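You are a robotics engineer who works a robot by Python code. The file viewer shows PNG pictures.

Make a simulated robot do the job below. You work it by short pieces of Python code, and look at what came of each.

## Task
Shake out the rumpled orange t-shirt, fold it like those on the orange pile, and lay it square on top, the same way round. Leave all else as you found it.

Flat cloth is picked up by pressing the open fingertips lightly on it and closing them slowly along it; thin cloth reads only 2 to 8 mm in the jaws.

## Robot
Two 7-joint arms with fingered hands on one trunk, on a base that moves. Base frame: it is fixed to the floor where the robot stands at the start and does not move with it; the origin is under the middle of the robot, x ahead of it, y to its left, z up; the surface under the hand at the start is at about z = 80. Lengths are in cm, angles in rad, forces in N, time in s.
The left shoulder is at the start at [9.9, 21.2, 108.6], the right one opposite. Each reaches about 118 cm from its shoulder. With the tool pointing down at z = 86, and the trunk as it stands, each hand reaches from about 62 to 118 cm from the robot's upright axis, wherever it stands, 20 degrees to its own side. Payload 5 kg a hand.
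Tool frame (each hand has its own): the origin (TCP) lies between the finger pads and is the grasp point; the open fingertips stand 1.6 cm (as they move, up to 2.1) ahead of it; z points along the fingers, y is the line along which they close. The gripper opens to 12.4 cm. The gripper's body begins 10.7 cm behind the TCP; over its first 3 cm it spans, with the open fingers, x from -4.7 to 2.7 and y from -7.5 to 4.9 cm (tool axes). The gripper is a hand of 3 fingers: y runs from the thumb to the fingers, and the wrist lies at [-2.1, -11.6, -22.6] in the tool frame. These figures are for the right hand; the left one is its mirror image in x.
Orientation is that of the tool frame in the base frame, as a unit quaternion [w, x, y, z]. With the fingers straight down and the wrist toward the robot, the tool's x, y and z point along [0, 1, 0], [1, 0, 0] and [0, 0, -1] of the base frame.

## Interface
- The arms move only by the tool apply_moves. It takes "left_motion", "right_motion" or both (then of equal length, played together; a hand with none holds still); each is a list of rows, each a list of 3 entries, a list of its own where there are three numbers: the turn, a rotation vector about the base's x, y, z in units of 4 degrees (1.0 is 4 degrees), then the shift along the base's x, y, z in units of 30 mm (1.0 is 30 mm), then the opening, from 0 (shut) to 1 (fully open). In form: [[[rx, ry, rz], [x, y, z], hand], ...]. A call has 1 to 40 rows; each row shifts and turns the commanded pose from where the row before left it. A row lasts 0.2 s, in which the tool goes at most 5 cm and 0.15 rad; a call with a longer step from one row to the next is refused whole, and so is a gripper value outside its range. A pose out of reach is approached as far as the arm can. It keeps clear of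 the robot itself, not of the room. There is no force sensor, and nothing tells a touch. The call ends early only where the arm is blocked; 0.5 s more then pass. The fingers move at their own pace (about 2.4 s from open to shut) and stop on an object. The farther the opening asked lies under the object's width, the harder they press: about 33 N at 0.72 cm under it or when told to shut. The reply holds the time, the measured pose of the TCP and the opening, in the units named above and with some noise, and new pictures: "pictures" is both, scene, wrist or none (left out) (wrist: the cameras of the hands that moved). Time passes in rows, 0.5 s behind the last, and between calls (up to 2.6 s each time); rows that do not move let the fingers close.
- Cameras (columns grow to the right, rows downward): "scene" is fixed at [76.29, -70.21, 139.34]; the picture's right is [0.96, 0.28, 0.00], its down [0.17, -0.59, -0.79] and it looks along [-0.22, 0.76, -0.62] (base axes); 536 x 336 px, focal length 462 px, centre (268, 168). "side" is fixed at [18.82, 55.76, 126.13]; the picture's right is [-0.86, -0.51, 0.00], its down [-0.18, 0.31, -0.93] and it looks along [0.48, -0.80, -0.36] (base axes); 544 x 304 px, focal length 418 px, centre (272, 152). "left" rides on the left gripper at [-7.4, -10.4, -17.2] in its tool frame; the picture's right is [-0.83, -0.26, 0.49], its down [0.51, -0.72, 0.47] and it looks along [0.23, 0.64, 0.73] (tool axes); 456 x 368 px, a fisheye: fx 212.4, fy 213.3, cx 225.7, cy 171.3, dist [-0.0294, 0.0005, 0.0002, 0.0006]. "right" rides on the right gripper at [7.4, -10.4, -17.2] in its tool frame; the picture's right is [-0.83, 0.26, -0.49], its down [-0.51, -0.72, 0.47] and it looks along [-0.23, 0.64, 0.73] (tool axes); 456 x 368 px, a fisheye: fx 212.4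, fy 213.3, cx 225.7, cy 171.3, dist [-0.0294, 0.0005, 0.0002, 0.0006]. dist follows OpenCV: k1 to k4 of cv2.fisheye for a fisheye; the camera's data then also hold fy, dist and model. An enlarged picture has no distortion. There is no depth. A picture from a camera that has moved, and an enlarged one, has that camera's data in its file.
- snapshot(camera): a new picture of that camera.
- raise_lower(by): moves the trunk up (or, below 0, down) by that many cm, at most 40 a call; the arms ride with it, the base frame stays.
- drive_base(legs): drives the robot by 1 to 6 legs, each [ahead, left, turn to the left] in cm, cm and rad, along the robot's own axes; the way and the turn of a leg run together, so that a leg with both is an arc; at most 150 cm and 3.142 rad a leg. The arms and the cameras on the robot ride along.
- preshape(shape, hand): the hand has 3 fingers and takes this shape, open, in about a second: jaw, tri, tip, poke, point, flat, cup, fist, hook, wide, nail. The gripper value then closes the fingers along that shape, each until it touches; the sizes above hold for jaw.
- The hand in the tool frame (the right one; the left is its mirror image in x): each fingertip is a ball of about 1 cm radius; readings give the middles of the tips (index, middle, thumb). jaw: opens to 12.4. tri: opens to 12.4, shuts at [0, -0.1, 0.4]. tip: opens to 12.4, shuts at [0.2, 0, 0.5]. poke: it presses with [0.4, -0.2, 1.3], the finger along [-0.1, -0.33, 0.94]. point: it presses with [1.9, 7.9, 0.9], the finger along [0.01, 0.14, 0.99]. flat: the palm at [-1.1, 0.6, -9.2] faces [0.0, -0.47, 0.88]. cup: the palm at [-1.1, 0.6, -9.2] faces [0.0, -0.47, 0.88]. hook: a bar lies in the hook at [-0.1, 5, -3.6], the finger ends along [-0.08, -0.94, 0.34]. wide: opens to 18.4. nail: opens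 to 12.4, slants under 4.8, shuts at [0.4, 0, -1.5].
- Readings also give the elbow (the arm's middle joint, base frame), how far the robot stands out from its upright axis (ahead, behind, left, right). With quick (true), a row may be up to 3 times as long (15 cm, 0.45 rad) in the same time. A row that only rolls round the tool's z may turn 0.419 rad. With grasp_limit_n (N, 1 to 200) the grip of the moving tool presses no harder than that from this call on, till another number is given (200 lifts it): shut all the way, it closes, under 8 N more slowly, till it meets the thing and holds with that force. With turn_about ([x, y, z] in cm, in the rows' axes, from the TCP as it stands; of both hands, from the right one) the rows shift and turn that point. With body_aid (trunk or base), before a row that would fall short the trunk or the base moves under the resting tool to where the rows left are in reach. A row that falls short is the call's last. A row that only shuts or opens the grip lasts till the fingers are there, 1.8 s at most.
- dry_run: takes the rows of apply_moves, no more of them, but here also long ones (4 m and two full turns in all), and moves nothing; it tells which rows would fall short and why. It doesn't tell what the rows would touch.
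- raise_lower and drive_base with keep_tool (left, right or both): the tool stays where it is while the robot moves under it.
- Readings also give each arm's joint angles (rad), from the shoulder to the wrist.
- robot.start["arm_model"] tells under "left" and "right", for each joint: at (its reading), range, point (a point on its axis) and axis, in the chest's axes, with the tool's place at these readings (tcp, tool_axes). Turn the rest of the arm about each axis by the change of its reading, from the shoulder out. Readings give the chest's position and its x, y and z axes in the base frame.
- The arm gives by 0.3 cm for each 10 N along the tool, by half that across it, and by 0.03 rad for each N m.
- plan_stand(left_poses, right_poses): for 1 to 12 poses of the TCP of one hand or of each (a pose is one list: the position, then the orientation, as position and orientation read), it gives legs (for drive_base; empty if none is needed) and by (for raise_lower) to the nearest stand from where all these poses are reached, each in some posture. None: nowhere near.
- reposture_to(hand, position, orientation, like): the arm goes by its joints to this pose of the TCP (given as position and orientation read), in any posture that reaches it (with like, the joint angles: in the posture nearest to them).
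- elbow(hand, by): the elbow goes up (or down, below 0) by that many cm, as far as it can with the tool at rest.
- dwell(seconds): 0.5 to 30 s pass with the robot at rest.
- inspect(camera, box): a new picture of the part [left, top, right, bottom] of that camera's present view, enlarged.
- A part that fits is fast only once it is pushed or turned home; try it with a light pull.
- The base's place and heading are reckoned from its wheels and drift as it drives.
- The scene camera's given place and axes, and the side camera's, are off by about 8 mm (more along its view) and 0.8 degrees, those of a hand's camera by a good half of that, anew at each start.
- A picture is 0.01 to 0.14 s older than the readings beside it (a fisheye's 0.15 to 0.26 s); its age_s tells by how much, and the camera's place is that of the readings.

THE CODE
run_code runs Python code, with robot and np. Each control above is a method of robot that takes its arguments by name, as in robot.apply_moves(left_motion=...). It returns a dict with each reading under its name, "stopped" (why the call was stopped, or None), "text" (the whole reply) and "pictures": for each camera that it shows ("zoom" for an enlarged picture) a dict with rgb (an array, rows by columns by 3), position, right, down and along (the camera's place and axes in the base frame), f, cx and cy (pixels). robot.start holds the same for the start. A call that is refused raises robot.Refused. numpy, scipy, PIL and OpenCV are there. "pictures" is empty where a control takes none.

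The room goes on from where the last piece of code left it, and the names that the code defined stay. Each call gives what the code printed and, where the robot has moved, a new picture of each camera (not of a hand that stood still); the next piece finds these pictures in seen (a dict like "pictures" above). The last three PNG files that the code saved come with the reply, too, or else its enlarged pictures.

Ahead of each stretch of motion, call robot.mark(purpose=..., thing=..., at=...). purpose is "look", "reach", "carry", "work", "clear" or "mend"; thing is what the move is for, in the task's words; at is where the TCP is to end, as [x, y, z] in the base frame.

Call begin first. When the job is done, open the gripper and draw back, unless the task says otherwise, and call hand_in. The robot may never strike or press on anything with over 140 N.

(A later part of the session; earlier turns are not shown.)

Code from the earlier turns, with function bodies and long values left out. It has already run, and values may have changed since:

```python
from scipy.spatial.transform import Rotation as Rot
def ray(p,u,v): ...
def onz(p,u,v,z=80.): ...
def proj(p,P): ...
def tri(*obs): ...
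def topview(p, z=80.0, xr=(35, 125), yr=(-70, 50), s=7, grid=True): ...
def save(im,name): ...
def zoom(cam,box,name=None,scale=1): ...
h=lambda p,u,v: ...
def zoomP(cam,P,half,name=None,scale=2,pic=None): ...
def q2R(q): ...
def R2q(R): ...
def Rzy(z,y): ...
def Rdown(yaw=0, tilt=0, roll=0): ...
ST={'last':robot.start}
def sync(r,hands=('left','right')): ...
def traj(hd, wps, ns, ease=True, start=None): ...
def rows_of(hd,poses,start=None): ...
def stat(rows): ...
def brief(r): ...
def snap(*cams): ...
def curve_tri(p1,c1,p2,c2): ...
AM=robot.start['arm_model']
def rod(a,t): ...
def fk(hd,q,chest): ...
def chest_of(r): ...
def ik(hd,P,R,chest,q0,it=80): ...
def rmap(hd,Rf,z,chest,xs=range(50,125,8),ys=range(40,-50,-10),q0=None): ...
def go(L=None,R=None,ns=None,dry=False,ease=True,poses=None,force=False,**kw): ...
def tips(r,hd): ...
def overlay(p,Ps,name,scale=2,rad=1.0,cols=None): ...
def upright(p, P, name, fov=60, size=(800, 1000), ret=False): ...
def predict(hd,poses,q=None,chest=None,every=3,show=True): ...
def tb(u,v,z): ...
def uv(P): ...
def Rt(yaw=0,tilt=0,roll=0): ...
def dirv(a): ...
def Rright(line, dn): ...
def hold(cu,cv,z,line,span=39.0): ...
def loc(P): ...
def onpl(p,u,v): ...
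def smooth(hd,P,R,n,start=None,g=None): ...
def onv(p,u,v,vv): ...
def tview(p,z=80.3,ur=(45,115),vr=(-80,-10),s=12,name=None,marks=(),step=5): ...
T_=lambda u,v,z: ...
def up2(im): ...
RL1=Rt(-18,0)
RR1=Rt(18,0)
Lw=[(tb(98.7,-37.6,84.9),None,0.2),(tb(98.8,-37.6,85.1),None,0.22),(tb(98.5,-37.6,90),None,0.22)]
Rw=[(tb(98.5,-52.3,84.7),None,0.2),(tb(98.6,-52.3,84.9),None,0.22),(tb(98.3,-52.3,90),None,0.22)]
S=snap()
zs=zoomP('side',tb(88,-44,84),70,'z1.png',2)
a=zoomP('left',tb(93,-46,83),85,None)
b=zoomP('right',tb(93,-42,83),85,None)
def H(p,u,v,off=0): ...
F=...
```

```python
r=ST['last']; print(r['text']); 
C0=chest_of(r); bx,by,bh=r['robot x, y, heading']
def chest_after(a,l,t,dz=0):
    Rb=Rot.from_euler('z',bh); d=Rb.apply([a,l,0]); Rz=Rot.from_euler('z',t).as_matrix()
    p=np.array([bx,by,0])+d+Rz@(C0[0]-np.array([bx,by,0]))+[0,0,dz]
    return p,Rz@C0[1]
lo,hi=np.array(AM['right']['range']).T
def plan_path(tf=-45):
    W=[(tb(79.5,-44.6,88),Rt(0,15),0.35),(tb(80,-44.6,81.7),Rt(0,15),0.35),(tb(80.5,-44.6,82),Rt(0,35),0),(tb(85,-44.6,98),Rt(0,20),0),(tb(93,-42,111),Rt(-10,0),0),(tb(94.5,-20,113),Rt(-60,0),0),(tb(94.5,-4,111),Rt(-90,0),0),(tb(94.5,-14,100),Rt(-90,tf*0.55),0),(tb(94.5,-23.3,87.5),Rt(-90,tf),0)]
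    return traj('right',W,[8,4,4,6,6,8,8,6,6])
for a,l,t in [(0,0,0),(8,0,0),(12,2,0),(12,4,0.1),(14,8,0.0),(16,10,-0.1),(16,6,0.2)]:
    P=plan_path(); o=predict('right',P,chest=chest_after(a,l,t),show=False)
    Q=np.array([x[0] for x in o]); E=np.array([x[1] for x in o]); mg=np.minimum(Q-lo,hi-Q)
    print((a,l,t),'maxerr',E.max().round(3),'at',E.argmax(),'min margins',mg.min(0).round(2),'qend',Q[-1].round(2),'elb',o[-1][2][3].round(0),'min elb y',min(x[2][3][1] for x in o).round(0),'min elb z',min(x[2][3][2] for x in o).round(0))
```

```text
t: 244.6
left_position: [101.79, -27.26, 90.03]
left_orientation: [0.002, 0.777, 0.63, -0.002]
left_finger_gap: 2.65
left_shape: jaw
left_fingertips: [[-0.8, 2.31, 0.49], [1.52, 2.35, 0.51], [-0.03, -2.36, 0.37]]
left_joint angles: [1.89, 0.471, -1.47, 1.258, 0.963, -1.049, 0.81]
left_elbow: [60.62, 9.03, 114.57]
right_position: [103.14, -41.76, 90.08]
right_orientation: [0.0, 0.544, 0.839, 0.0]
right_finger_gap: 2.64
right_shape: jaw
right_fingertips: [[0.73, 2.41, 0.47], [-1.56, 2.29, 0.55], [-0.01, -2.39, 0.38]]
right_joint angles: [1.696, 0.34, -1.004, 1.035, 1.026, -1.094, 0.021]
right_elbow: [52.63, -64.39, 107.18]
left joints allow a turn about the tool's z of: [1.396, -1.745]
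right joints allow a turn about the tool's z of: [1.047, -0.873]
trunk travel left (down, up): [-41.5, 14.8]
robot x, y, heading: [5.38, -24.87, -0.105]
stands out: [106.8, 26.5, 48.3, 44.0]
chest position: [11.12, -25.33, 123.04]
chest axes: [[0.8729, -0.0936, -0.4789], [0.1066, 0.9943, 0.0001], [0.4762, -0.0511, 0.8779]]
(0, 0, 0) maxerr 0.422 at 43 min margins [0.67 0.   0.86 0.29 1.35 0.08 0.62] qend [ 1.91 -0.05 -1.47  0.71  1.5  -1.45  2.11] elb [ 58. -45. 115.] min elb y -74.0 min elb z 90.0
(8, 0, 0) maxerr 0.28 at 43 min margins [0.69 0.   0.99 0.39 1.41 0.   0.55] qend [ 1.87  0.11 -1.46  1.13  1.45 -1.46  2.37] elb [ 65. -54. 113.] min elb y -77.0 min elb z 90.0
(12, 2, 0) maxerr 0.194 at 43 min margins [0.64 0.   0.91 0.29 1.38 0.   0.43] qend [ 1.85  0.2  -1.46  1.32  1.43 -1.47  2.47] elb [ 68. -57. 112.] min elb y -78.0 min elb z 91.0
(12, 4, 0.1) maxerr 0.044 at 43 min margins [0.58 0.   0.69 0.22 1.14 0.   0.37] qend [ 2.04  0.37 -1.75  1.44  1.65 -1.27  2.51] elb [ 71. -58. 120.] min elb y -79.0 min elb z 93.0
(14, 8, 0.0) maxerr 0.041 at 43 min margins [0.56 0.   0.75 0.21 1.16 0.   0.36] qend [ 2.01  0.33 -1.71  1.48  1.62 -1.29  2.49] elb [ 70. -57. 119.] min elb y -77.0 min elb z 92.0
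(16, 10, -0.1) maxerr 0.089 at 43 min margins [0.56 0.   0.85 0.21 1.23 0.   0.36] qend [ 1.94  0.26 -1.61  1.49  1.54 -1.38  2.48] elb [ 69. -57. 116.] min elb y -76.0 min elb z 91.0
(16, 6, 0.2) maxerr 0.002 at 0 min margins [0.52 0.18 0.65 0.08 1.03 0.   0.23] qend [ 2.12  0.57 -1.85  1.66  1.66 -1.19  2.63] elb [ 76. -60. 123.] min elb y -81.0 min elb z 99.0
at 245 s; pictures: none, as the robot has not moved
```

```python
def plan_path(hd,tf=-45,th=0):
    W=[(tb(79.5,-44.6,88),Rt(0,15),0.35),(tb(80,-44.6,81.7),Rt(0,15),0.35),(tb(80.5,-44.6,82),Rt(0,35),0),(tb(85,-44.6,98),Rt(0,20),0),(tb(93,-42,111),Rt(-10,th),0),(tb(94.5,-20,113),Rt(-60,th),0),(tb(94.5,-4,111),Rt(-90,th),0),(tb(94.5,-14,100),Rt(-90,tf*0.55),0),(tb(94.5,-23.3,87.5),Rt(-90,tf),0)]
    return traj(hd,W,[8,4,4,6,6,8,8,6,6])
for hd in ('left',):
  for tf in (-30,-45,-60):
    for a,l,t,dz in [(0,0,0,0),(6,0,0,0),(10,0,0,0),(10,0,-0.2,0),(0,0,0,10)]:
        P=plan_path(hd,tf); o=predict(hd,P,chest=chest_after(a,l,t,dz),show=False)
        Q=np.array([x[0] for x in o]); E=np.array([x[1] for x in o]); mg=np.minimum(Q-lo,hi-Q)
        print(tf,(a,l,t,dz),'maxerr',E.max().round(3),'at',E.argmax(),'margins',mg.min(0).round(2),'qend',Q[-1].round(2),'elb',o[-1][2][3].round(0),'min elb z',min(x[2][3][2] for x in o).round(0))
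```

```text
-30 (0, 0, 0, 0) maxerr 0.002 at 54 margins [0.88 0.8  0.81 0.69 0.99 0.37 1.18] qend [ 1.88  0.45 -1.39  0.98  1.46 -1.47 -0.85] elb [ 61.   8. 114.] min elb z 105.0
-30 (6, 0, 0, 0) maxerr 0.002 at 43 margins [0.9  0.82 0.76 0.54 0.93 0.29 1.14] qend [ 1.85  0.58 -1.38  1.26  1.45 -1.48 -0.7 ] elb [ 64.  14. 113.] min elb z 105.0
-30 (10, 0, 0, 0) maxerr 0.002 at 45 margins [0.92 0.82 0.73 0.45 0.9  0.21 1.12] qend [ 1.82  0.65 -1.37  1.41  1.44 -1.49 -0.62] elb [ 67.  16. 113.] min elb z 105.0
-30 (10, 0, -0.2, 0) maxerr 0.002 at 43 margins [0.92 1.04 0.76 0.34 0.81 0.13 1.08] qend [ 1.8   0.94 -1.37  1.56  1.48 -1.44 -0.57] elb [ 69.  18. 114.] min elb z 105.0
-30 (0, 0, 0, 10) maxerr 0.002 at 45 margins [1.01 0.77 0.81 0.79 0.97 0.5  1.13] qend [ 1.79  0.41 -1.44  0.88  1.46 -1.35 -0.91] elb [ 60.   6. 120.] min elb z 109.0
-45 (0, 0, 0, 0) maxerr 0.001 at 9 margins [0.88 0.73 0.81 0.69 0.99 0.37 1.18] qend [ 1.92  0.33 -1.5   0.87  1.35 -1.59 -0.82] elb [ 62.   3. 115.] min elb z 105.0
-45 (6, 0, 0, 0) maxerr 0.002 at 43 margins [0.9  0.82 0.76 0.54 0.93 0.29 1.14] qend [ 1.9   0.47 -1.49  1.18  1.34 -1.62 -0.65] elb [ 66.   9. 115.] min elb z 105.0
-45 (10, 0, 0, 0) maxerr 0.002 at 43 margins [0.92 0.82 0.73 0.45 0.9  0.21 1.12] qend [ 1.87  0.54 -1.47  1.34  1.33 -1.65 -0.57] elb [ 69.  11. 114.] min elb z 105.0
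-45 (10, 0, -0.2, 0) maxerr 0.002 at 43 margins [0.92 1.04 0.76 0.34 0.81 0.13 1.08] qend [ 1.84  0.83 -1.44  1.5   1.35 -1.64 -0.5 ] elb [ 71.  13. 115.] min elb z 105.0
-45 (0, 0, 0, 10) maxerr 0.002 at 9 margins [1.01 0.68 0.81 0.72 0.97 0.5  1.13] qend [ 1.83  0.28 -1.55  0.75  1.33 -1.46 -0.86] elb [ 62.   0. 121.] min elb z 109.0
-60 (0, 0, 0, 0) maxerr 0.001 at 9 margins [0.88 0.59 0.81 0.68 0.99 0.31 1.18] qend [ 1.93  0.19 -1.62  0.71  1.24 -1.7  -0.83] elb [ 63.  -4. 115.] min elb z 105.0
-60 (6, 0, 0, 0) maxerr 0.002 at 43 margins [0.9  0.75 0.76 0.54 0.93 0.25 1.14] qend [ 1.92  0.35 -1.6   1.07  1.25 -1.76 -0.64] elb [ 68.   3. 115.] min elb z 105.0
-60 (10, 0, 0, 0) maxerr 0.002 at 43 margins [0.92 0.82 0.73 0.45 0.9  0.21 1.12] qend [ 1.9   0.43 -1.58  1.24  1.24 -1.8  -0.55] elb [ 71.   6. 115.] min elb z 105.0
-60 (10, 0, -0.2, 0) maxerr 0.002 at 43 margins [0.92 1.04 0.76 0.34 0.81 0.13 1.08] qend [ 1.86  0.72 -1.53  1.41  1.25 -1.81 -0.47] elb [ 73.   8. 114.] min elb z 105.0
-60 (0, 0, 0, 10) maxerr 0.002 at 9 margins [1.01 0.5  0.81 0.49 0.97 0.45 1.13] qend [ 1.83  0.1  -1.66  0.52  1.23 -1.56 -0.88] elb [ 62.  -8. 120.] min elb z 109.0
at 245 s; pictures: none, as the robot has not moved
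```

```python
RP=Rt(0,12)
Lw=[(tb(89,-40.5,91),Rt(-10,6),0.34),(tb(80.7,-44.9,86.5),RP,0.38)]
Rw=[(tb(87,-61,95),Rt(34,4),0.22),(tb(68,-66,97),Rt(45,10),0.22)]
pr=traj('right',Rw,[6,8]); o=predict('right',pr,every=4)
ok=go(L=Lw,R=Rw,ns=[6,8],dry=True)
if ok and min(x[2][3][1] for x in o)>-96:
    robot.mark(purpose='reach',thing='fold end of the folded orange t-shirt',at=[float(x) for x in tb(80.7,-44.9,81.9)])
    r=go(L=Lw,R=Rw,ns=[6,8],grasp_limit_n=15)
    S=snap()
    print(np.round([uv(p) for p in tips(r,'left')],2))
    zs=zoomP('side',tb(86,-44,84),70,'z1.png',2)
    b=zoomP('right',tb(84,-45,83),70,'z2.png',2)
    a=tview(S['left'],81.8,(65,110),(-62,-28),14); b2=tview(S['right'],81.8,(65,110),(-62,-28),14)
    save(np.hstack([a,b2]),'tv.png')
```

```text
right 3 [ 97.23 -48.17  93.35] q [ 1.64  0.54 -0.93  1.27  1.2  -1.13 -0.17] e 0.0 elb [ 47.61 -72.64 106.17] wr [ 88.09 -57.13 115.33]
right 7 [ 87.74 -54.11  95.76] q [ 1.53  0.77 -0.84  1.54  1.37 -1.16 -0.29] e 0.0 elb [ 39.53 -81.07 105.48] wr [ 79.15 -64.98 117.08]
right 11 [ 76.56 -58.01  96.84] q [ 1.37  1.01 -0.74  1.81  1.54 -1.1  -0.37] e 0.0 elb [ 29.13 -87.96 106.41] wr [ 68.33 -70.47 117.42]
right 13 [ 74.42 -58.66  97.  ] q [ 1.33  1.06 -0.71  1.84  1.61 -1.07 -0.44] e 0.001 elb [ 26.91 -89.03 106.82] wr [ 66.42 -71.88 117.2 ]
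{'left': (14, 2.22, 0.029), 'right': (14, 3.33, 0.048)}
every row is in reach
{'left': (14, 2.22, 0.029), 'right': (14, 3.33, 0.048)}
t 248.0 stopped None
  left [ 84.94 -36.43  86.57] z [ 0.2   0.01 -0.98] y [0.97 0.1  0.21] gap 4.53 q [ 1.8   0.43 -1.57  1.76  0.45 -1.51  1.61] elb [ 59.74   7.44 109.74]
  right [ 74.4  -58.67  97.21] z [ 0.11  0.13 -0.99] y [0.62 0.76 0.17] gap 2.65 q [ 1.33  1.06 -0.72  1.84  1.61 -1.07 -0.43] elb [ 26.59 -89.27 107.28]
[[ 84.03 -45.78  86.86]
 [ 84.07 -43.4   86.69]
 [ 77.53 -45.07  85.58]]
at 248 s; pictures: scene, right, left, side, z1.png, z2.png, tv.png
```

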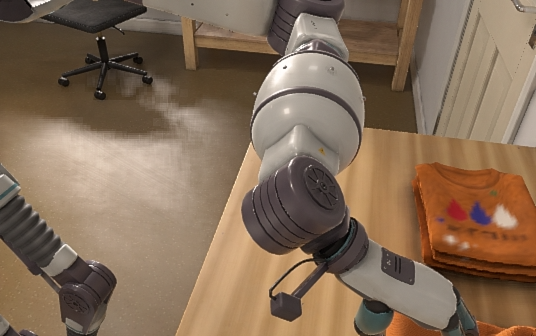

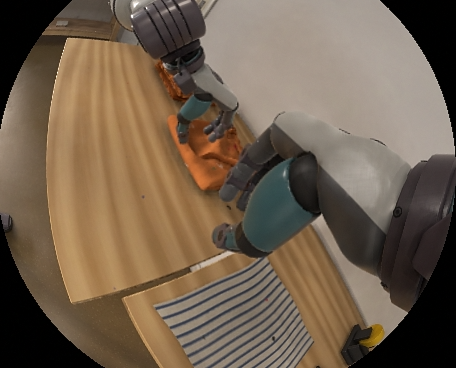

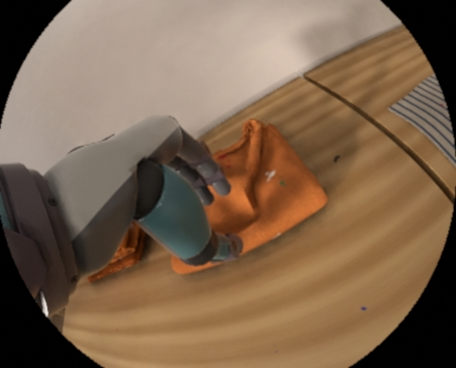

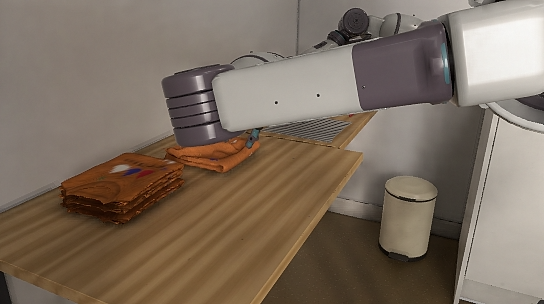

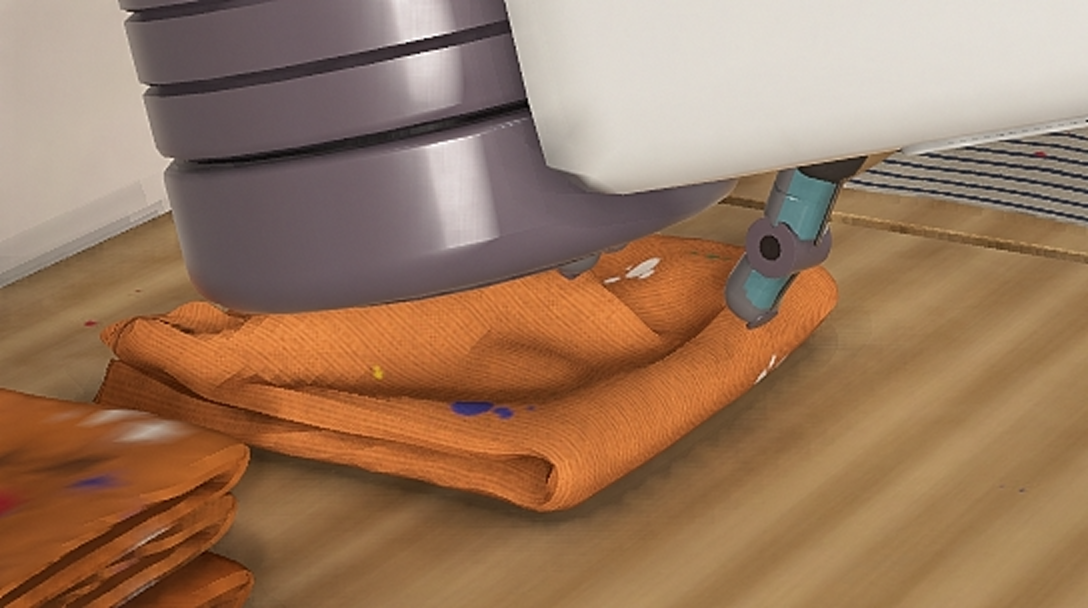

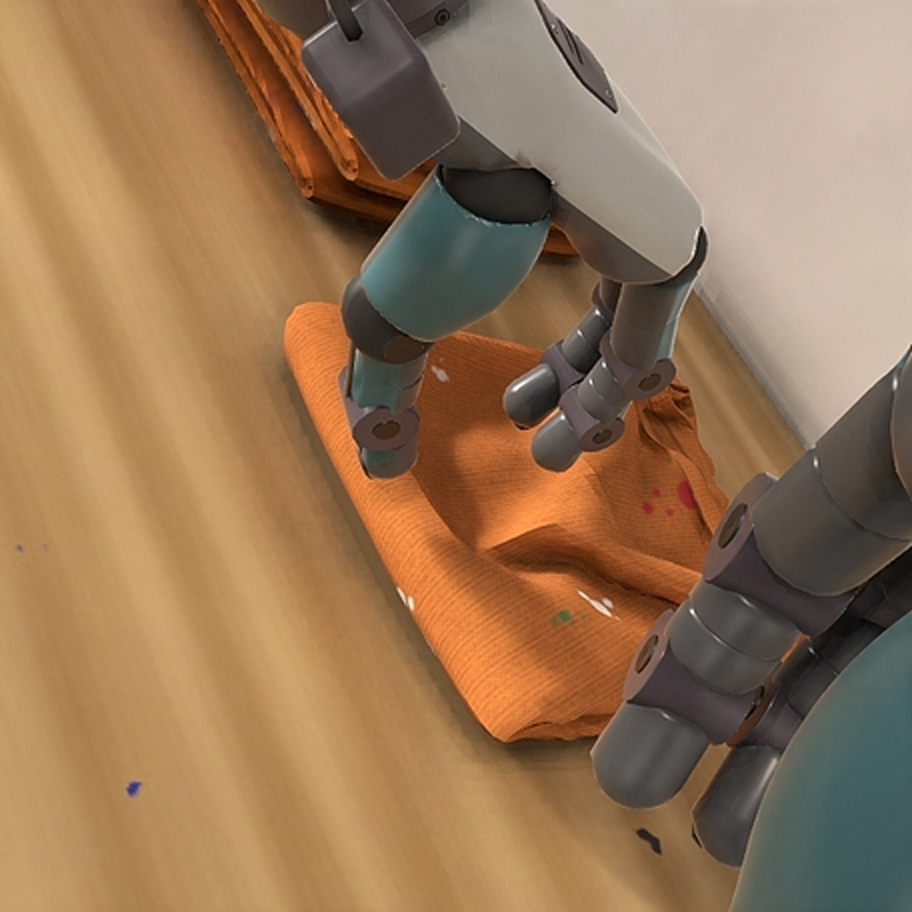

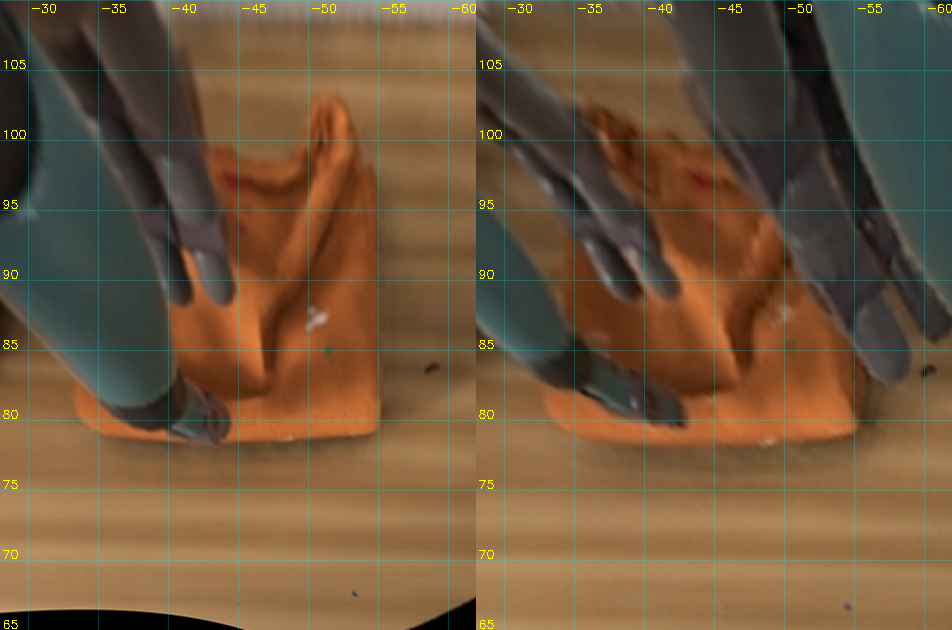

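```python
pl=traj('left',[(tb(80.4,-44.7,81.9),RP,0.38)],[5]); pl+=[list(pl[-1])]
pl+=traj('left',[(tb(80.7,-44.7,81.8),Rt(0,19),0.0),(None,None,0)],[11,2],start=pl[-1])
r=go(poses={'left':pl},grasp_limit_n=15)
S=snap()
print(np.round([uv(p) for p in tips(r,'left')],2))
zs=zoomP('side',tb(84,-44,83),55,'z1.png',2)
b=zoomP('right',tb(82,-45,82),50,'z2.png',2)
a=zoomP('left',tb(81,-46,82),70,'z3.png',2)
```

```text
{'left': (19, 1.37, 0.011)}
t 252.0 stopped None
  left [ 84.82 -36.28  81.68] z [ 0.32  0.03 -0.95] y [0.94 0.09 0.32] gap 1.16 q [ 1.75  0.42 -1.66  1.76  0.26 -1.49  1.7 ] elb [ 59.19   6.92 107.37]
  right [ 74.41 -58.64  97.19] z [ 0.11  0.13 -0.99] y [0.62 0.76 0.17] gap 2.65 q [ 1.34  1.06 -0.72  1.84  1.61 -1.08 -0.43] elb [ 27.18 -89.26 107.11]
[[ 81.93 -45.57  81.7 ]
 [ 81.81 -43.21  81.74]
 [ 79.85 -44.89  81.28]]
at 252 s; pictures: scene, left, side, z1.png, z2.png, z3.png
```

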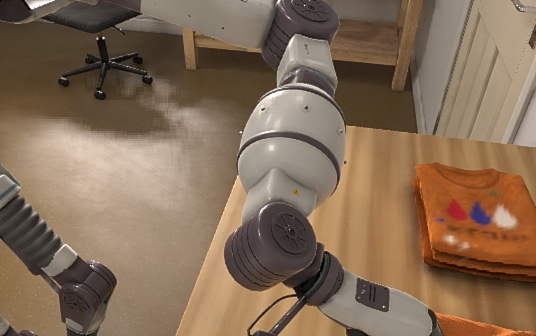

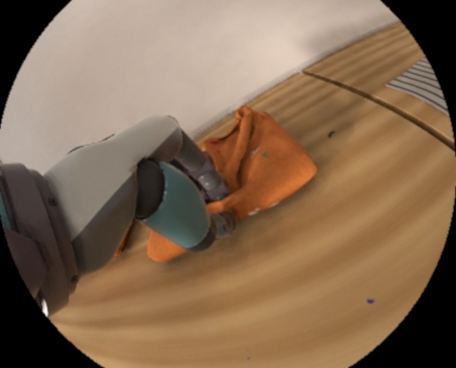

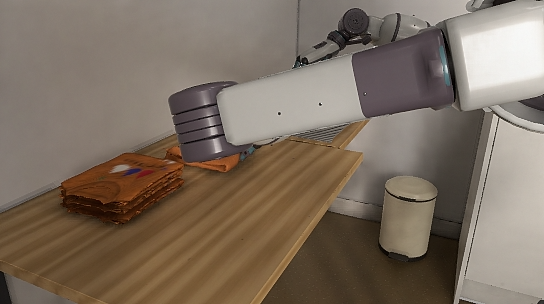

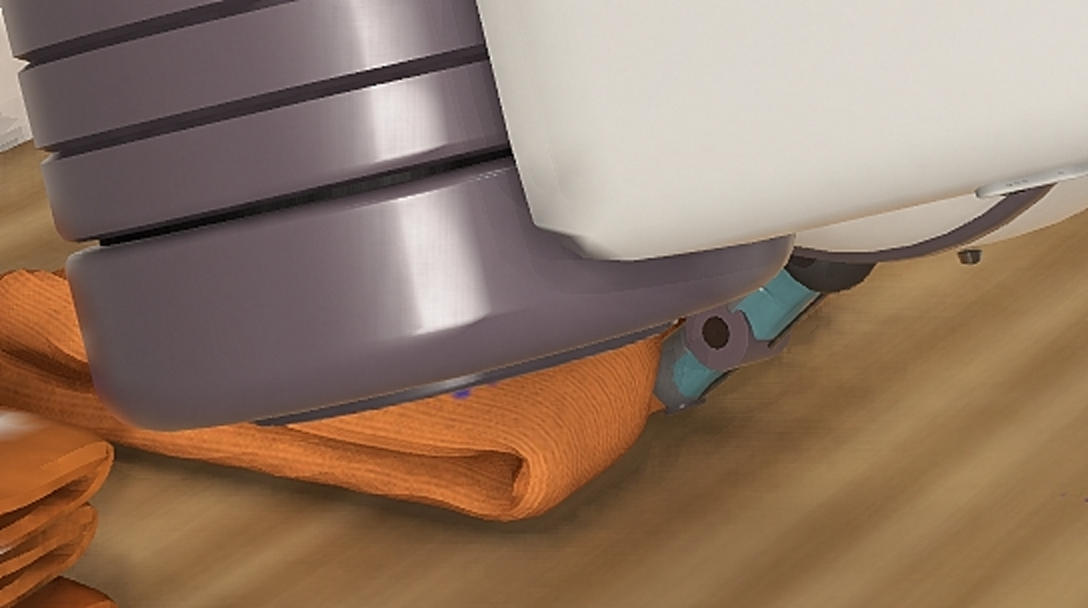

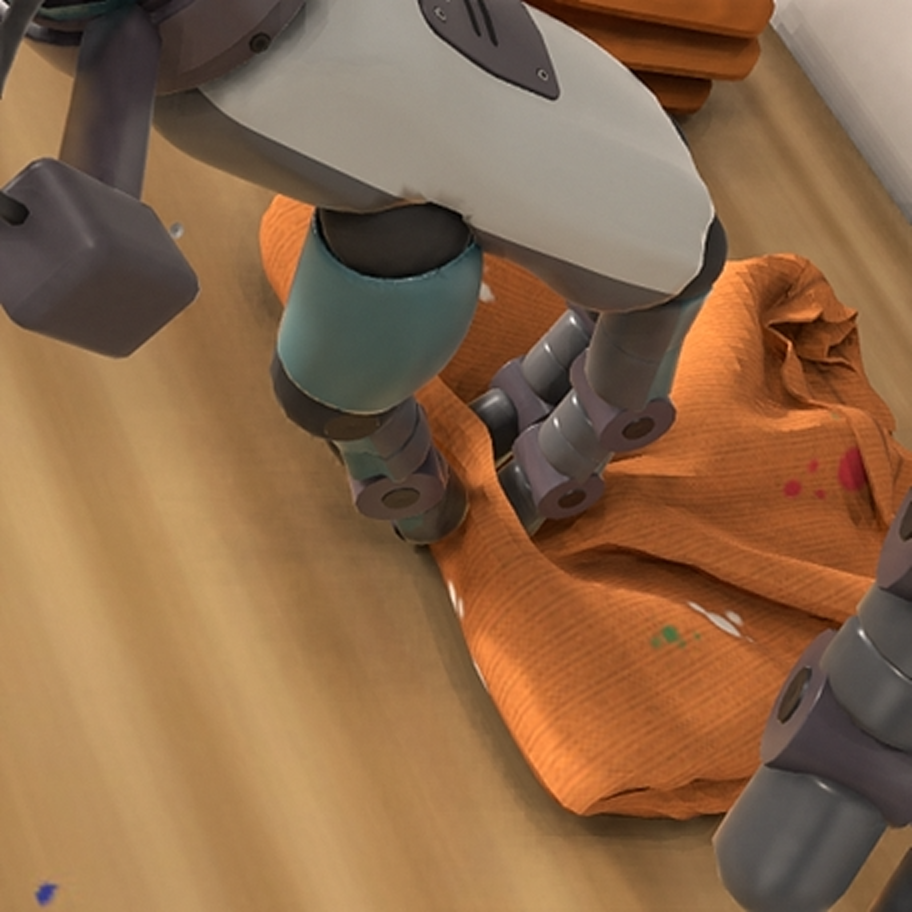

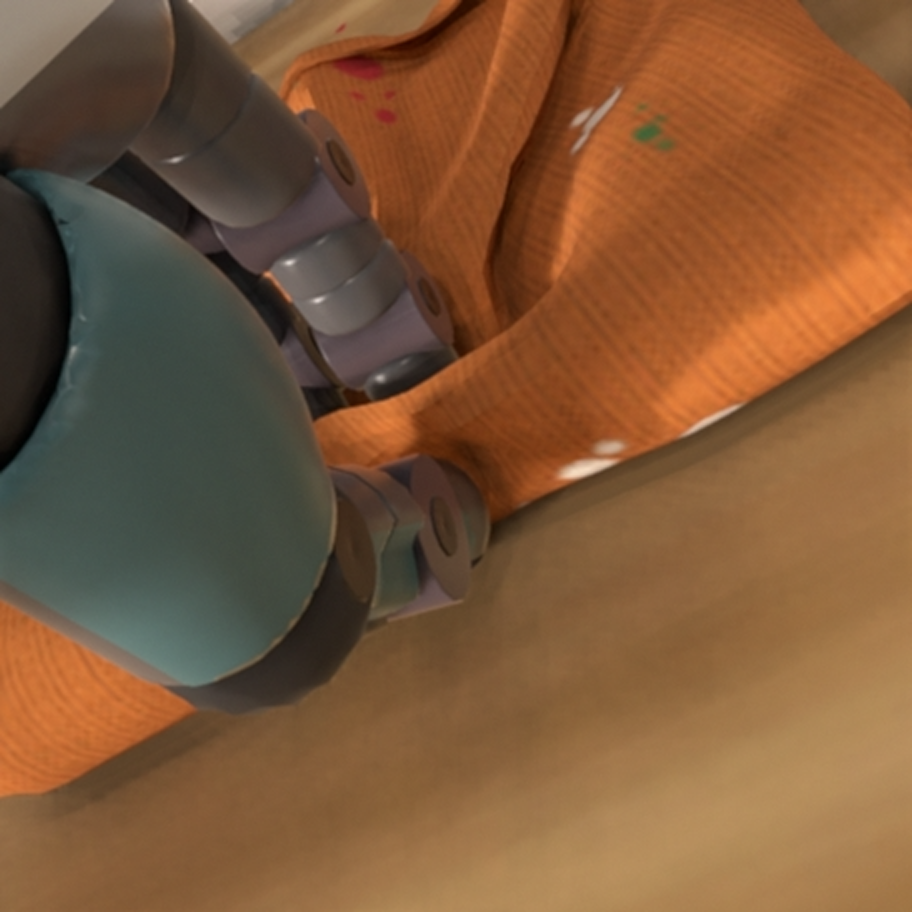

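```python
robot.mark(purpose='carry',thing='folded orange t-shirt to the top of the orange pile',at=[float(x) for x in tb(94.5,-23.3,87.5)])
Lw=[(tb(82.3,-44.7,89),Rt(0,22),0),(tb(86.5,-44.7,97),Rt(0,15),0),(tb(92.5,-44.7,103),Rt(0,4),0)]
r=go(L=Lw,ns=[5,4,5],grasp_limit_n=15)
S=snap()
zs=zoomP('side',tb(94,-44,92),80,'z1.png',2)
b=zoomP('right',tb(94,-45,92),70,'z2.png',2)
save(up2(S['left']['rgb']),'z3.png')
```

```text
{'left': (14, 2.45, 0.038)}
t 255.0 stopped None
  left [ 96.55 -35.08 103.01] z [ 0.07  0.   -1.  ] y [0.99 0.1  0.06] gap 1.13 q [ 2.    0.36 -1.4   1.42  0.81 -1.46  1.25] elb [ 62.21   4.33 119.49]
  right [ 74.44 -58.63  97.18] z [ 0.11  0.13 -0.99] y [0.62 0.76 0.17] gap 2.65 q [ 1.33  1.06 -0.72  1.84  1.6  -1.07 -0.43] elb [ 26.9  -88.87 106.82]
at 256 s; pictures: scene, left, side, z1.png, z2.png, z3.png
```

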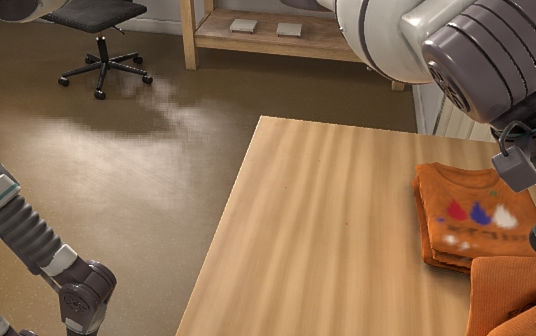

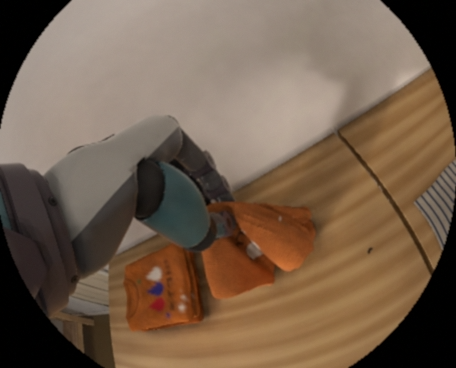

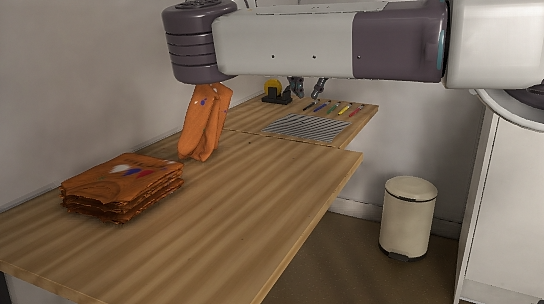

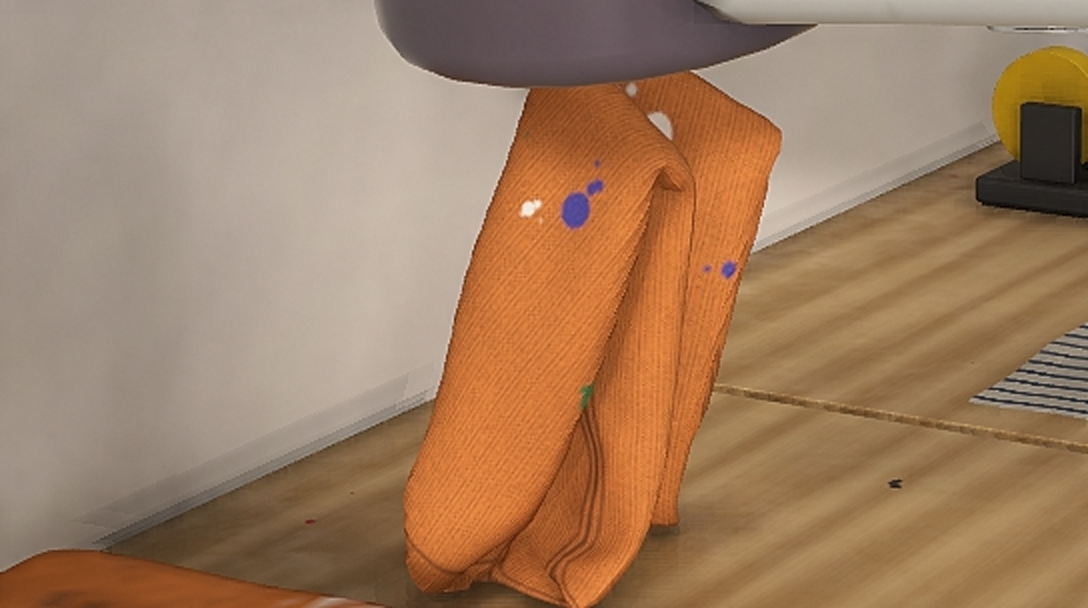

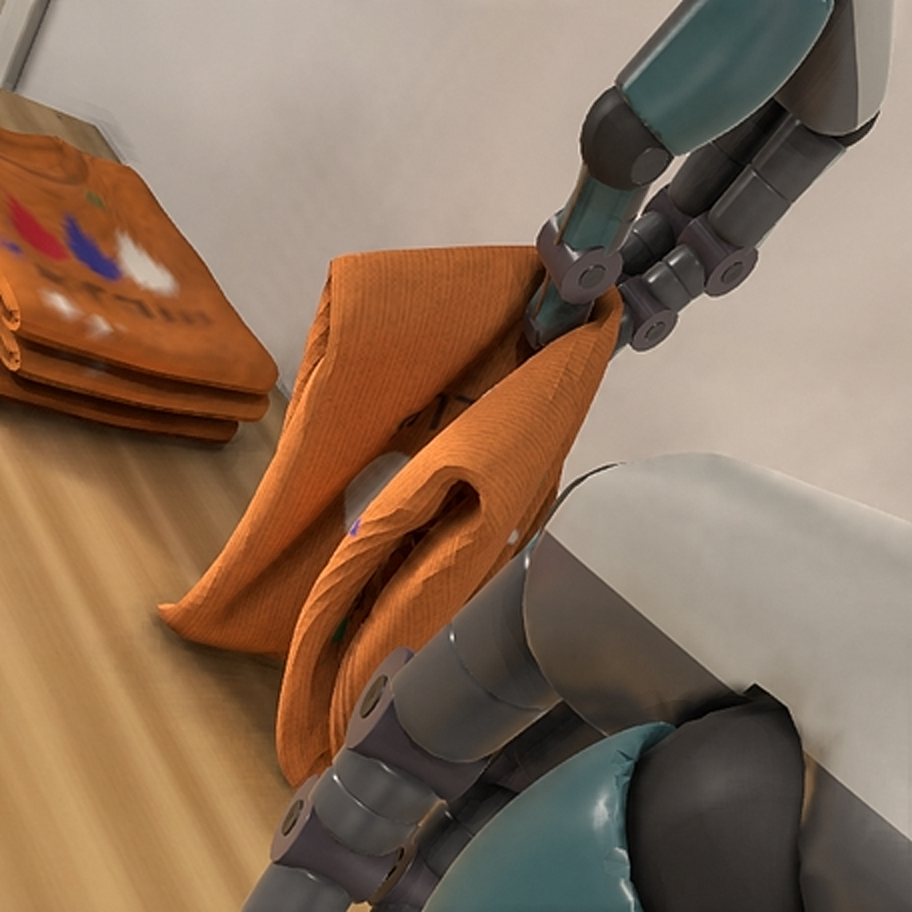

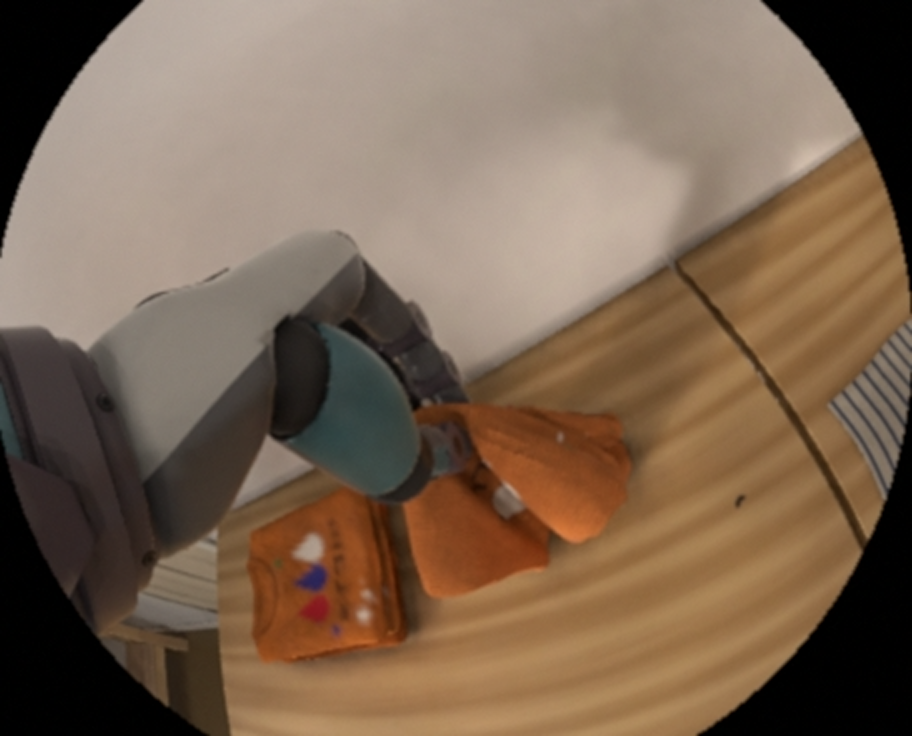

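```python
Lw=[(tb(93.5,-42.5,112.5),Rt(-8,0),0),(tb(94.5,-24,115),Rt(-52,0),0),(tb(94.5,-7.5,114),Rt(-89,0),0)]
ok=go(L=Lw,ns=[6,9,10],dry=True)
if ok:
    r=go(L=Lw,ns=[6,9,10],grasp_limit_n=15)
    S=snap()
    zs=zoomP('side',tb(94,-7,96),110,'z1.png',2)
    zc=zoomP('scene',tb(94,-10,95),120,'z2.png',2)
    zr=zoomP('right',tb(94,-8,97),60,'z3.png',2)
```

```text
{'left': (25, 2.56, 0.085)}
every row is in reach
{'left': (25, 2.56, 0.085)}
t 261.2 stopped None
  left [ 94.86   2.21 114.  ] z [ 0.   -0.01 -1.  ] y [ 0.12 -0.99  0.01] gap 0.36 q [ 2.    0.77 -1.03  1.02  1.84 -1.65 -1.03] elb [ 54.85  22.34 121.03]
  right [ 74.43 -58.65  97.18] z [ 0.11  0.13 -0.99] y [0.62 0.76 0.17] gap 2.65 q [ 1.34  1.06 -0.72  1.84  1.61 -1.08 -0.43] elb [ 27.06 -88.96 106.61]
at 264 s; pictures: scene, left, side, z1.png, z2.png, z3.png
```

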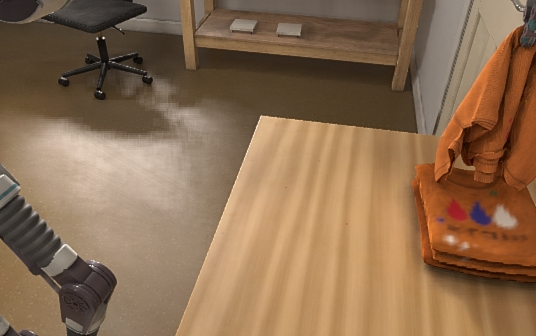

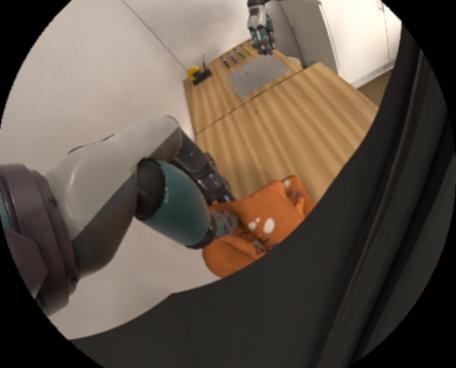

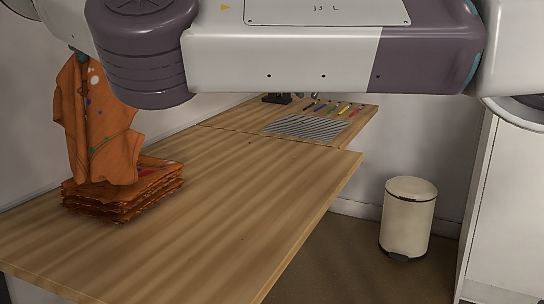

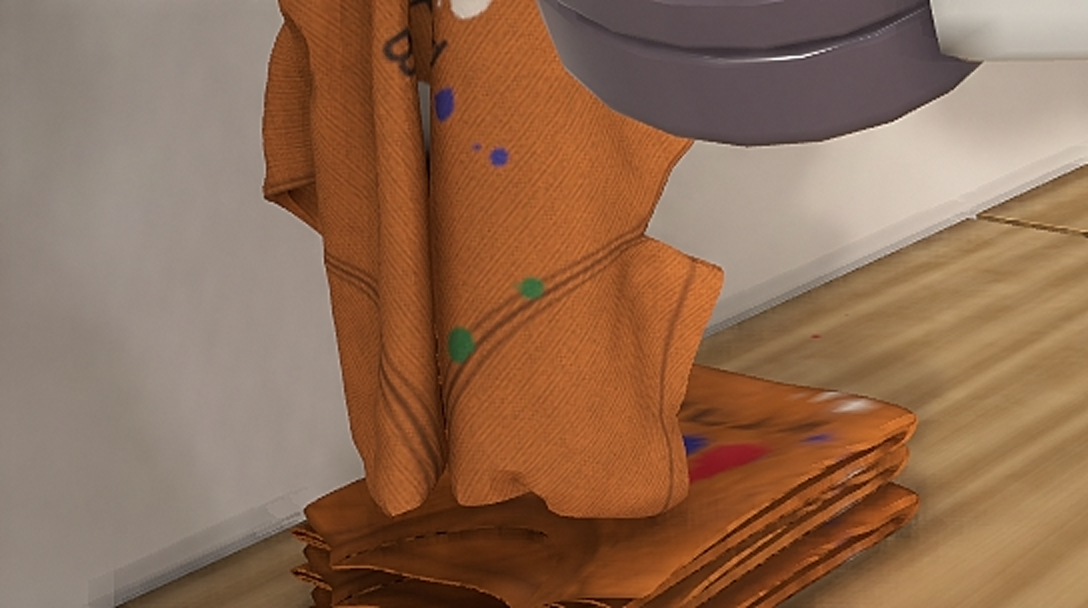

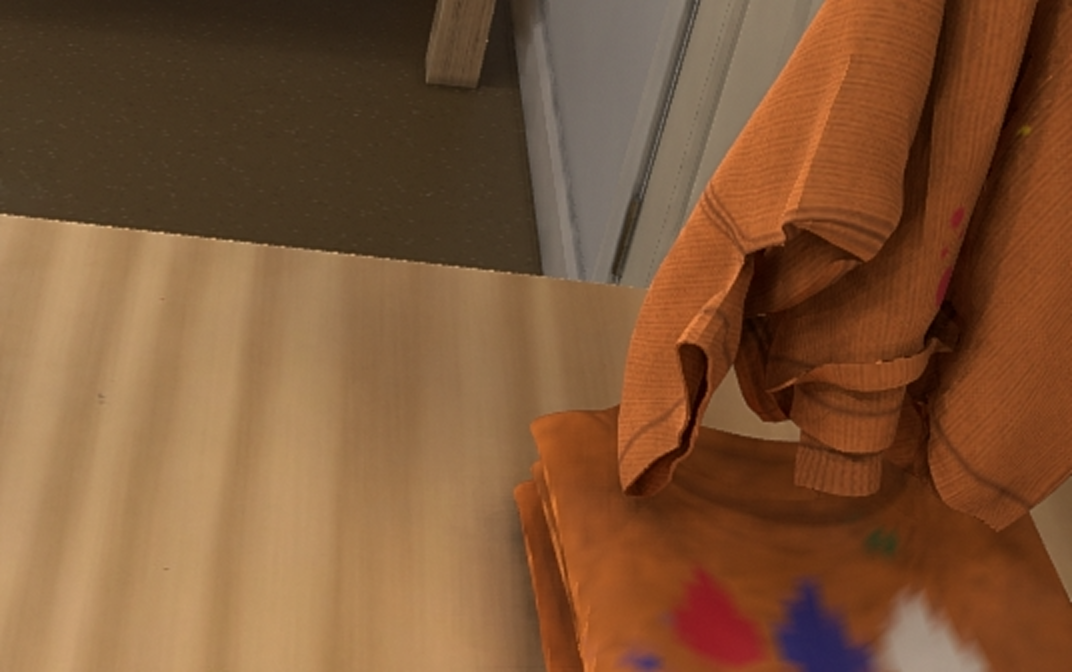

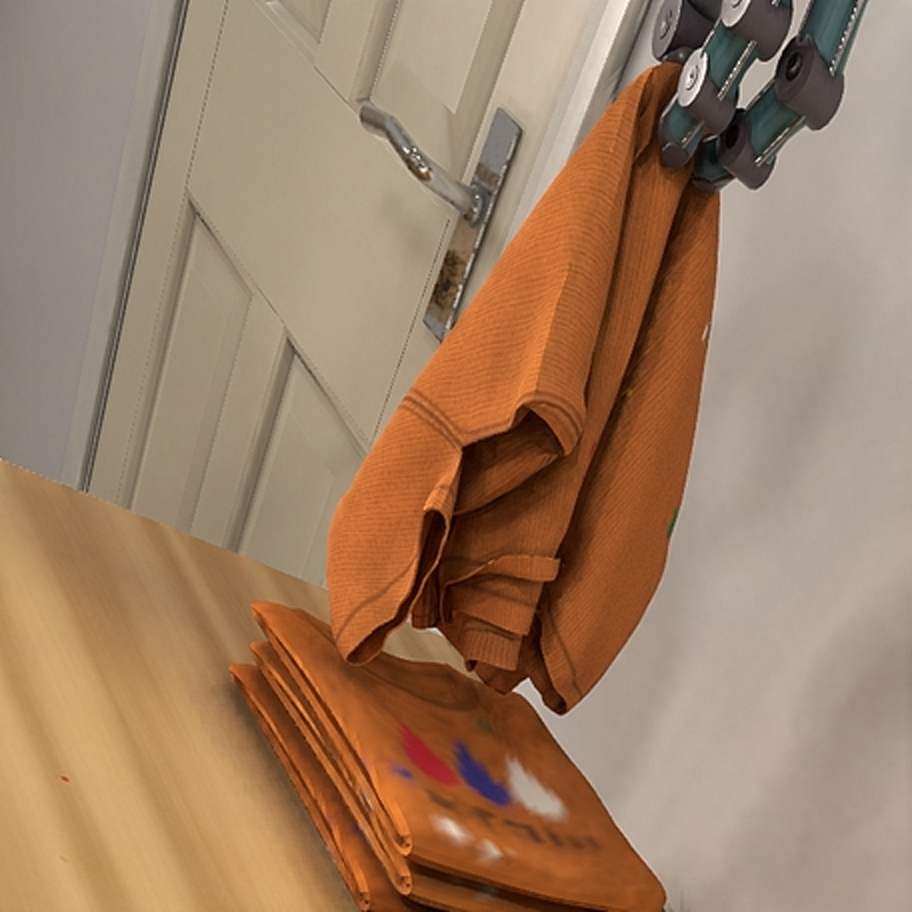

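```python
Lw=[(tb(88,-21,116),Rt(-58,3),0),(tb(74,-39,114),Rt(-14,10),0),(tb(65,-44,109.5),Rt(0,14),0)]
Lw2=[(tb(70,-44,101),Rt(0,8),0),(tb(78,-44,92),Rt(0,0),0),(tb(86,-44,85),Rt(0,-10),0)]
pl=traj('left',Lw+Lw2,[8,8,6,5,5,6]); o=predict('left',pl,every=4)
ok=go(L=Lw+Lw2,ns=[8,8,6,5,5,6],dry=True)
if ok:
    robot.mark(purpose='mend',thing='orange t-shirt that came unfolded: lay it back on the table',at=[float(x) for x in tb(86,-44,85)])
    r=go(L=Lw,ns=[8,8,6],grasp_limit_n=15)
    S=snap()
    zs=zoomP('side',tb(65,-44,94),90,'z1.png',2)
    save(up2(S['right']['rgb']),'z3.png')
```

```text
left 3 [ 93.13  -2.76 115.  ] q [ 1.97  0.84 -1.04  1.29  1.77 -1.44 -0.63] e 0.0 elb [ 52.76  25.27 120.18] wr [ 90.38   9.27 137.25]
left 7 [ 89.69 -11.84 116.  ] q [ 1.98  0.86 -1.09  1.57  1.58 -1.29 -0.12] e 0.0 elb [ 52.39  25.74 120.46] wr [ 83.54  -0.48 137.91]
left 11 [ 84.21 -22.18 115.38] q [ 2.02  0.8  -1.19  1.88  1.18 -1.3   0.64] e 0.0 elb [ 54.06  23.6  121.45] wr [ 72.99 -13.51 136.5 ]
left 15 [ 77.62 -31.19 114.  ] q [ 2.06  0.61 -1.28  2.05  0.89 -1.64  1.28] e 0.0 elb [ 58.73  15.63 122.52] wr [ 62.75 -26.92 134.2 ]
left 19 [ 70.72 -36.17 111.43] q [ 2.06  0.45 -1.35  2.15  0.79 -1.9   1.59] e 0.0 elb [ 61.39   8.46 122.2 ] wr [ 54.44 -34.42 130.9 ]
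left 23 [ 70.34 -36.97 106.59] q [ 2.    0.42 -1.4   2.14  0.74 -1.94  1.69] e 0.001 elb [ 61.79   6.68 119.56] wr [ 54.31 -36.46 126.33]
left 27 [ 75.53 -36.43  99.17] q [ 1.92  0.45 -1.45  2.    0.71 -1.77  1.62] e 0.0 elb [ 61.01   8.32 115.81] wr [ 61.37 -35.75 120.29]
left 31 [ 82.11 -35.75  92.  ] q [ 1.86  0.45 -1.46  1.79  0.74 -1.59  1.5 ] e 0.0 elb [ 60.51   8.34 112.83] wr [ 70.37 -34.82 114.55]
left 35 [ 88.65 -35.07  86.18] q [ 1.81  0.4  -1.46  1.52  0.82 -1.44  1.35] e 0.002 elb [ 60.61   6.23 110.83] wr [ 79.55 -33.81 109.91]
left 37 [ 90.07 -34.93  85.  ] q [ 1.81  0.38 -1.45  1.43  0.88 -1.41  1.28] e 0.001 elb [ 60.79   5.1  110.53] wr [ 82.38 -33.56 109.22]
{'left': (38, 3.25, 0.097)}
every row is in reach
{'left': (22, 3.25, 0.097)}
t 268.4 stopped None
  left [ 69.37 -37.07 109.58] z [ 0.25  0.02 -0.97] y [0.96 0.09 0.25] gap 0.36 q [ 2.17  0.42 -1.51  2.17  0.83 -1.89  1.79] elb [ 61.76   6.83 126.45]
  right [ 74.42 -58.64  97.16] z [ 0.11  0.13 -0.99] y [0.62 0.76 0.17] gap 2.65 q [ 1.34  1.06 -0.72  1.84  1.61 -1.08 -0.43] elb [ 27.06 -88.96 106.61]
at 271 s; pictures: scene, left, side, z1.png, z3.png
```

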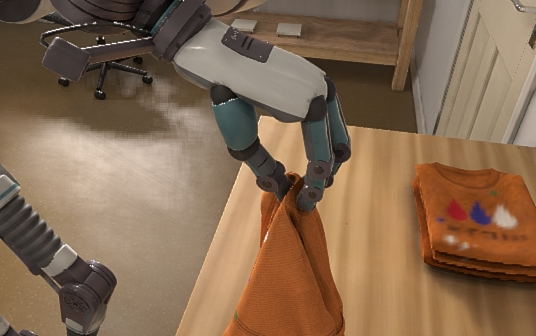

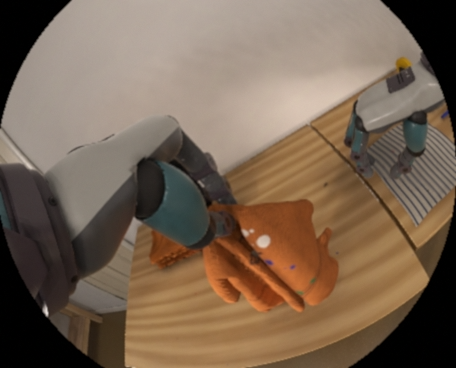

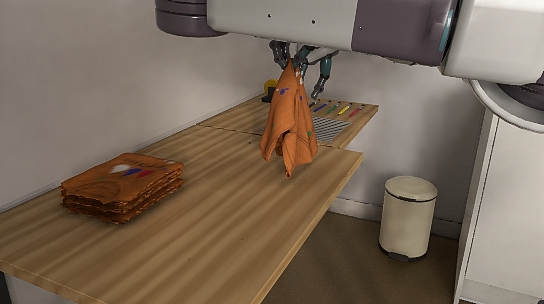

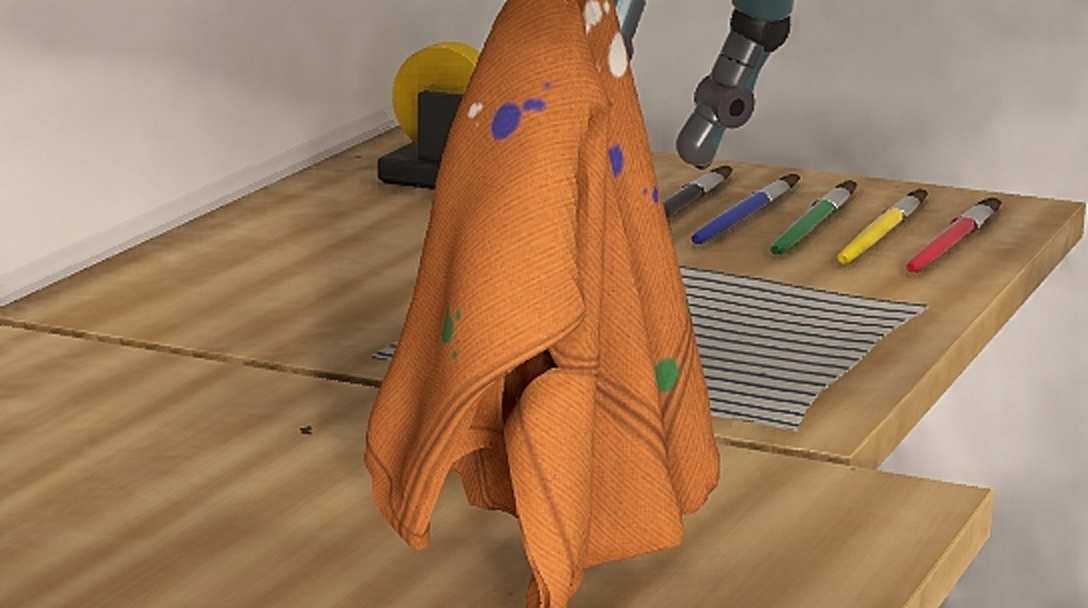

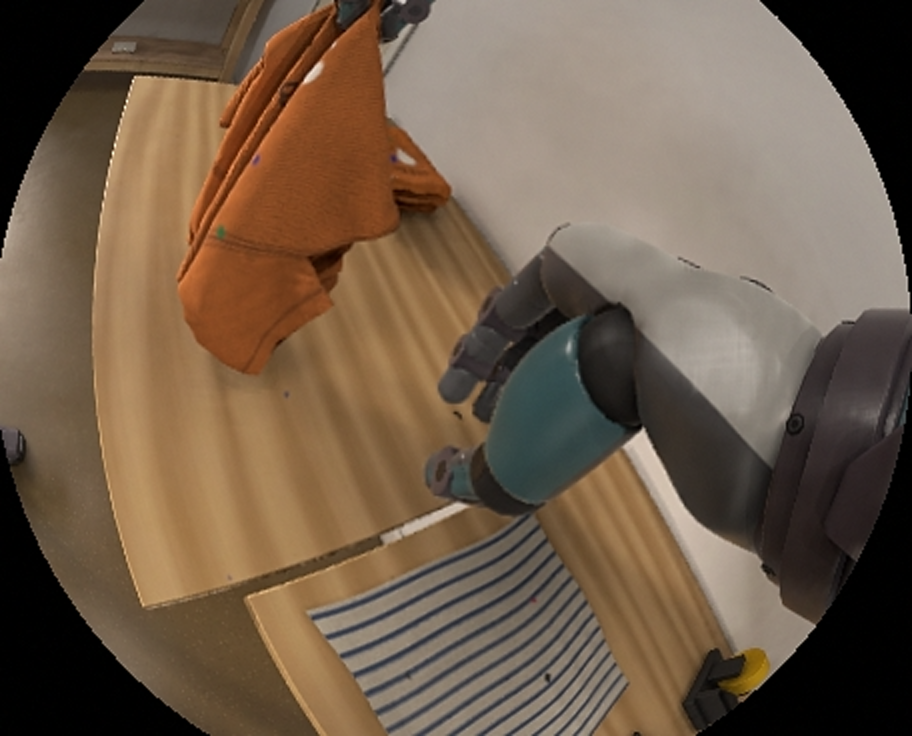

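```python
Lw2=[(tb(70,-44,101),Rt(0,8),0),(tb(79,-44,91.5),Rt(0,0),0),(tb(88,-44,85),Rt(0,-10),0)]
r=go(L=Lw2,ns=[5,5,7],grasp_limit_n=15)
S=snap()
zs=zoomP('side',tb(72,-44,84),90,'z1.png',2)
save(np.hstack([up2(S['left']['rgb']),up2(S['right']['rgb'])]),'hands.png')
a=tview(S['left'],82,(45,100),(-72,-18),10); b2=tview(S['right'],82,(45,100),(-72,-18),10)
save(np.hstack([a,b2]),'tv.png')
```

```text
{'left': (17, 2.88, 0.028)}
t 275.0 stopped None
  left [ 91.94 -34.75  84.87] z [-0.17 -0.02 -0.99] y [ 0.98  0.1  -0.17] gap 0.33 q [ 1.91  0.36 -1.6   1.35  0.98 -1.31  1.29] elb [ 61.94   4.1  114.47]
  right [ 74.42 -58.66  97.18] z [ 0.11  0.13 -0.99] y [0.62 0.76 0.17] gap 2.65 q [ 1.34  1.06 -0.72  1.84  1.61 -1.08 -0.43] elb [ 26.82 -88.86 107.02]
at 275 s; pictures: scene, left, side, z1.png, hands.png, tv.png
```

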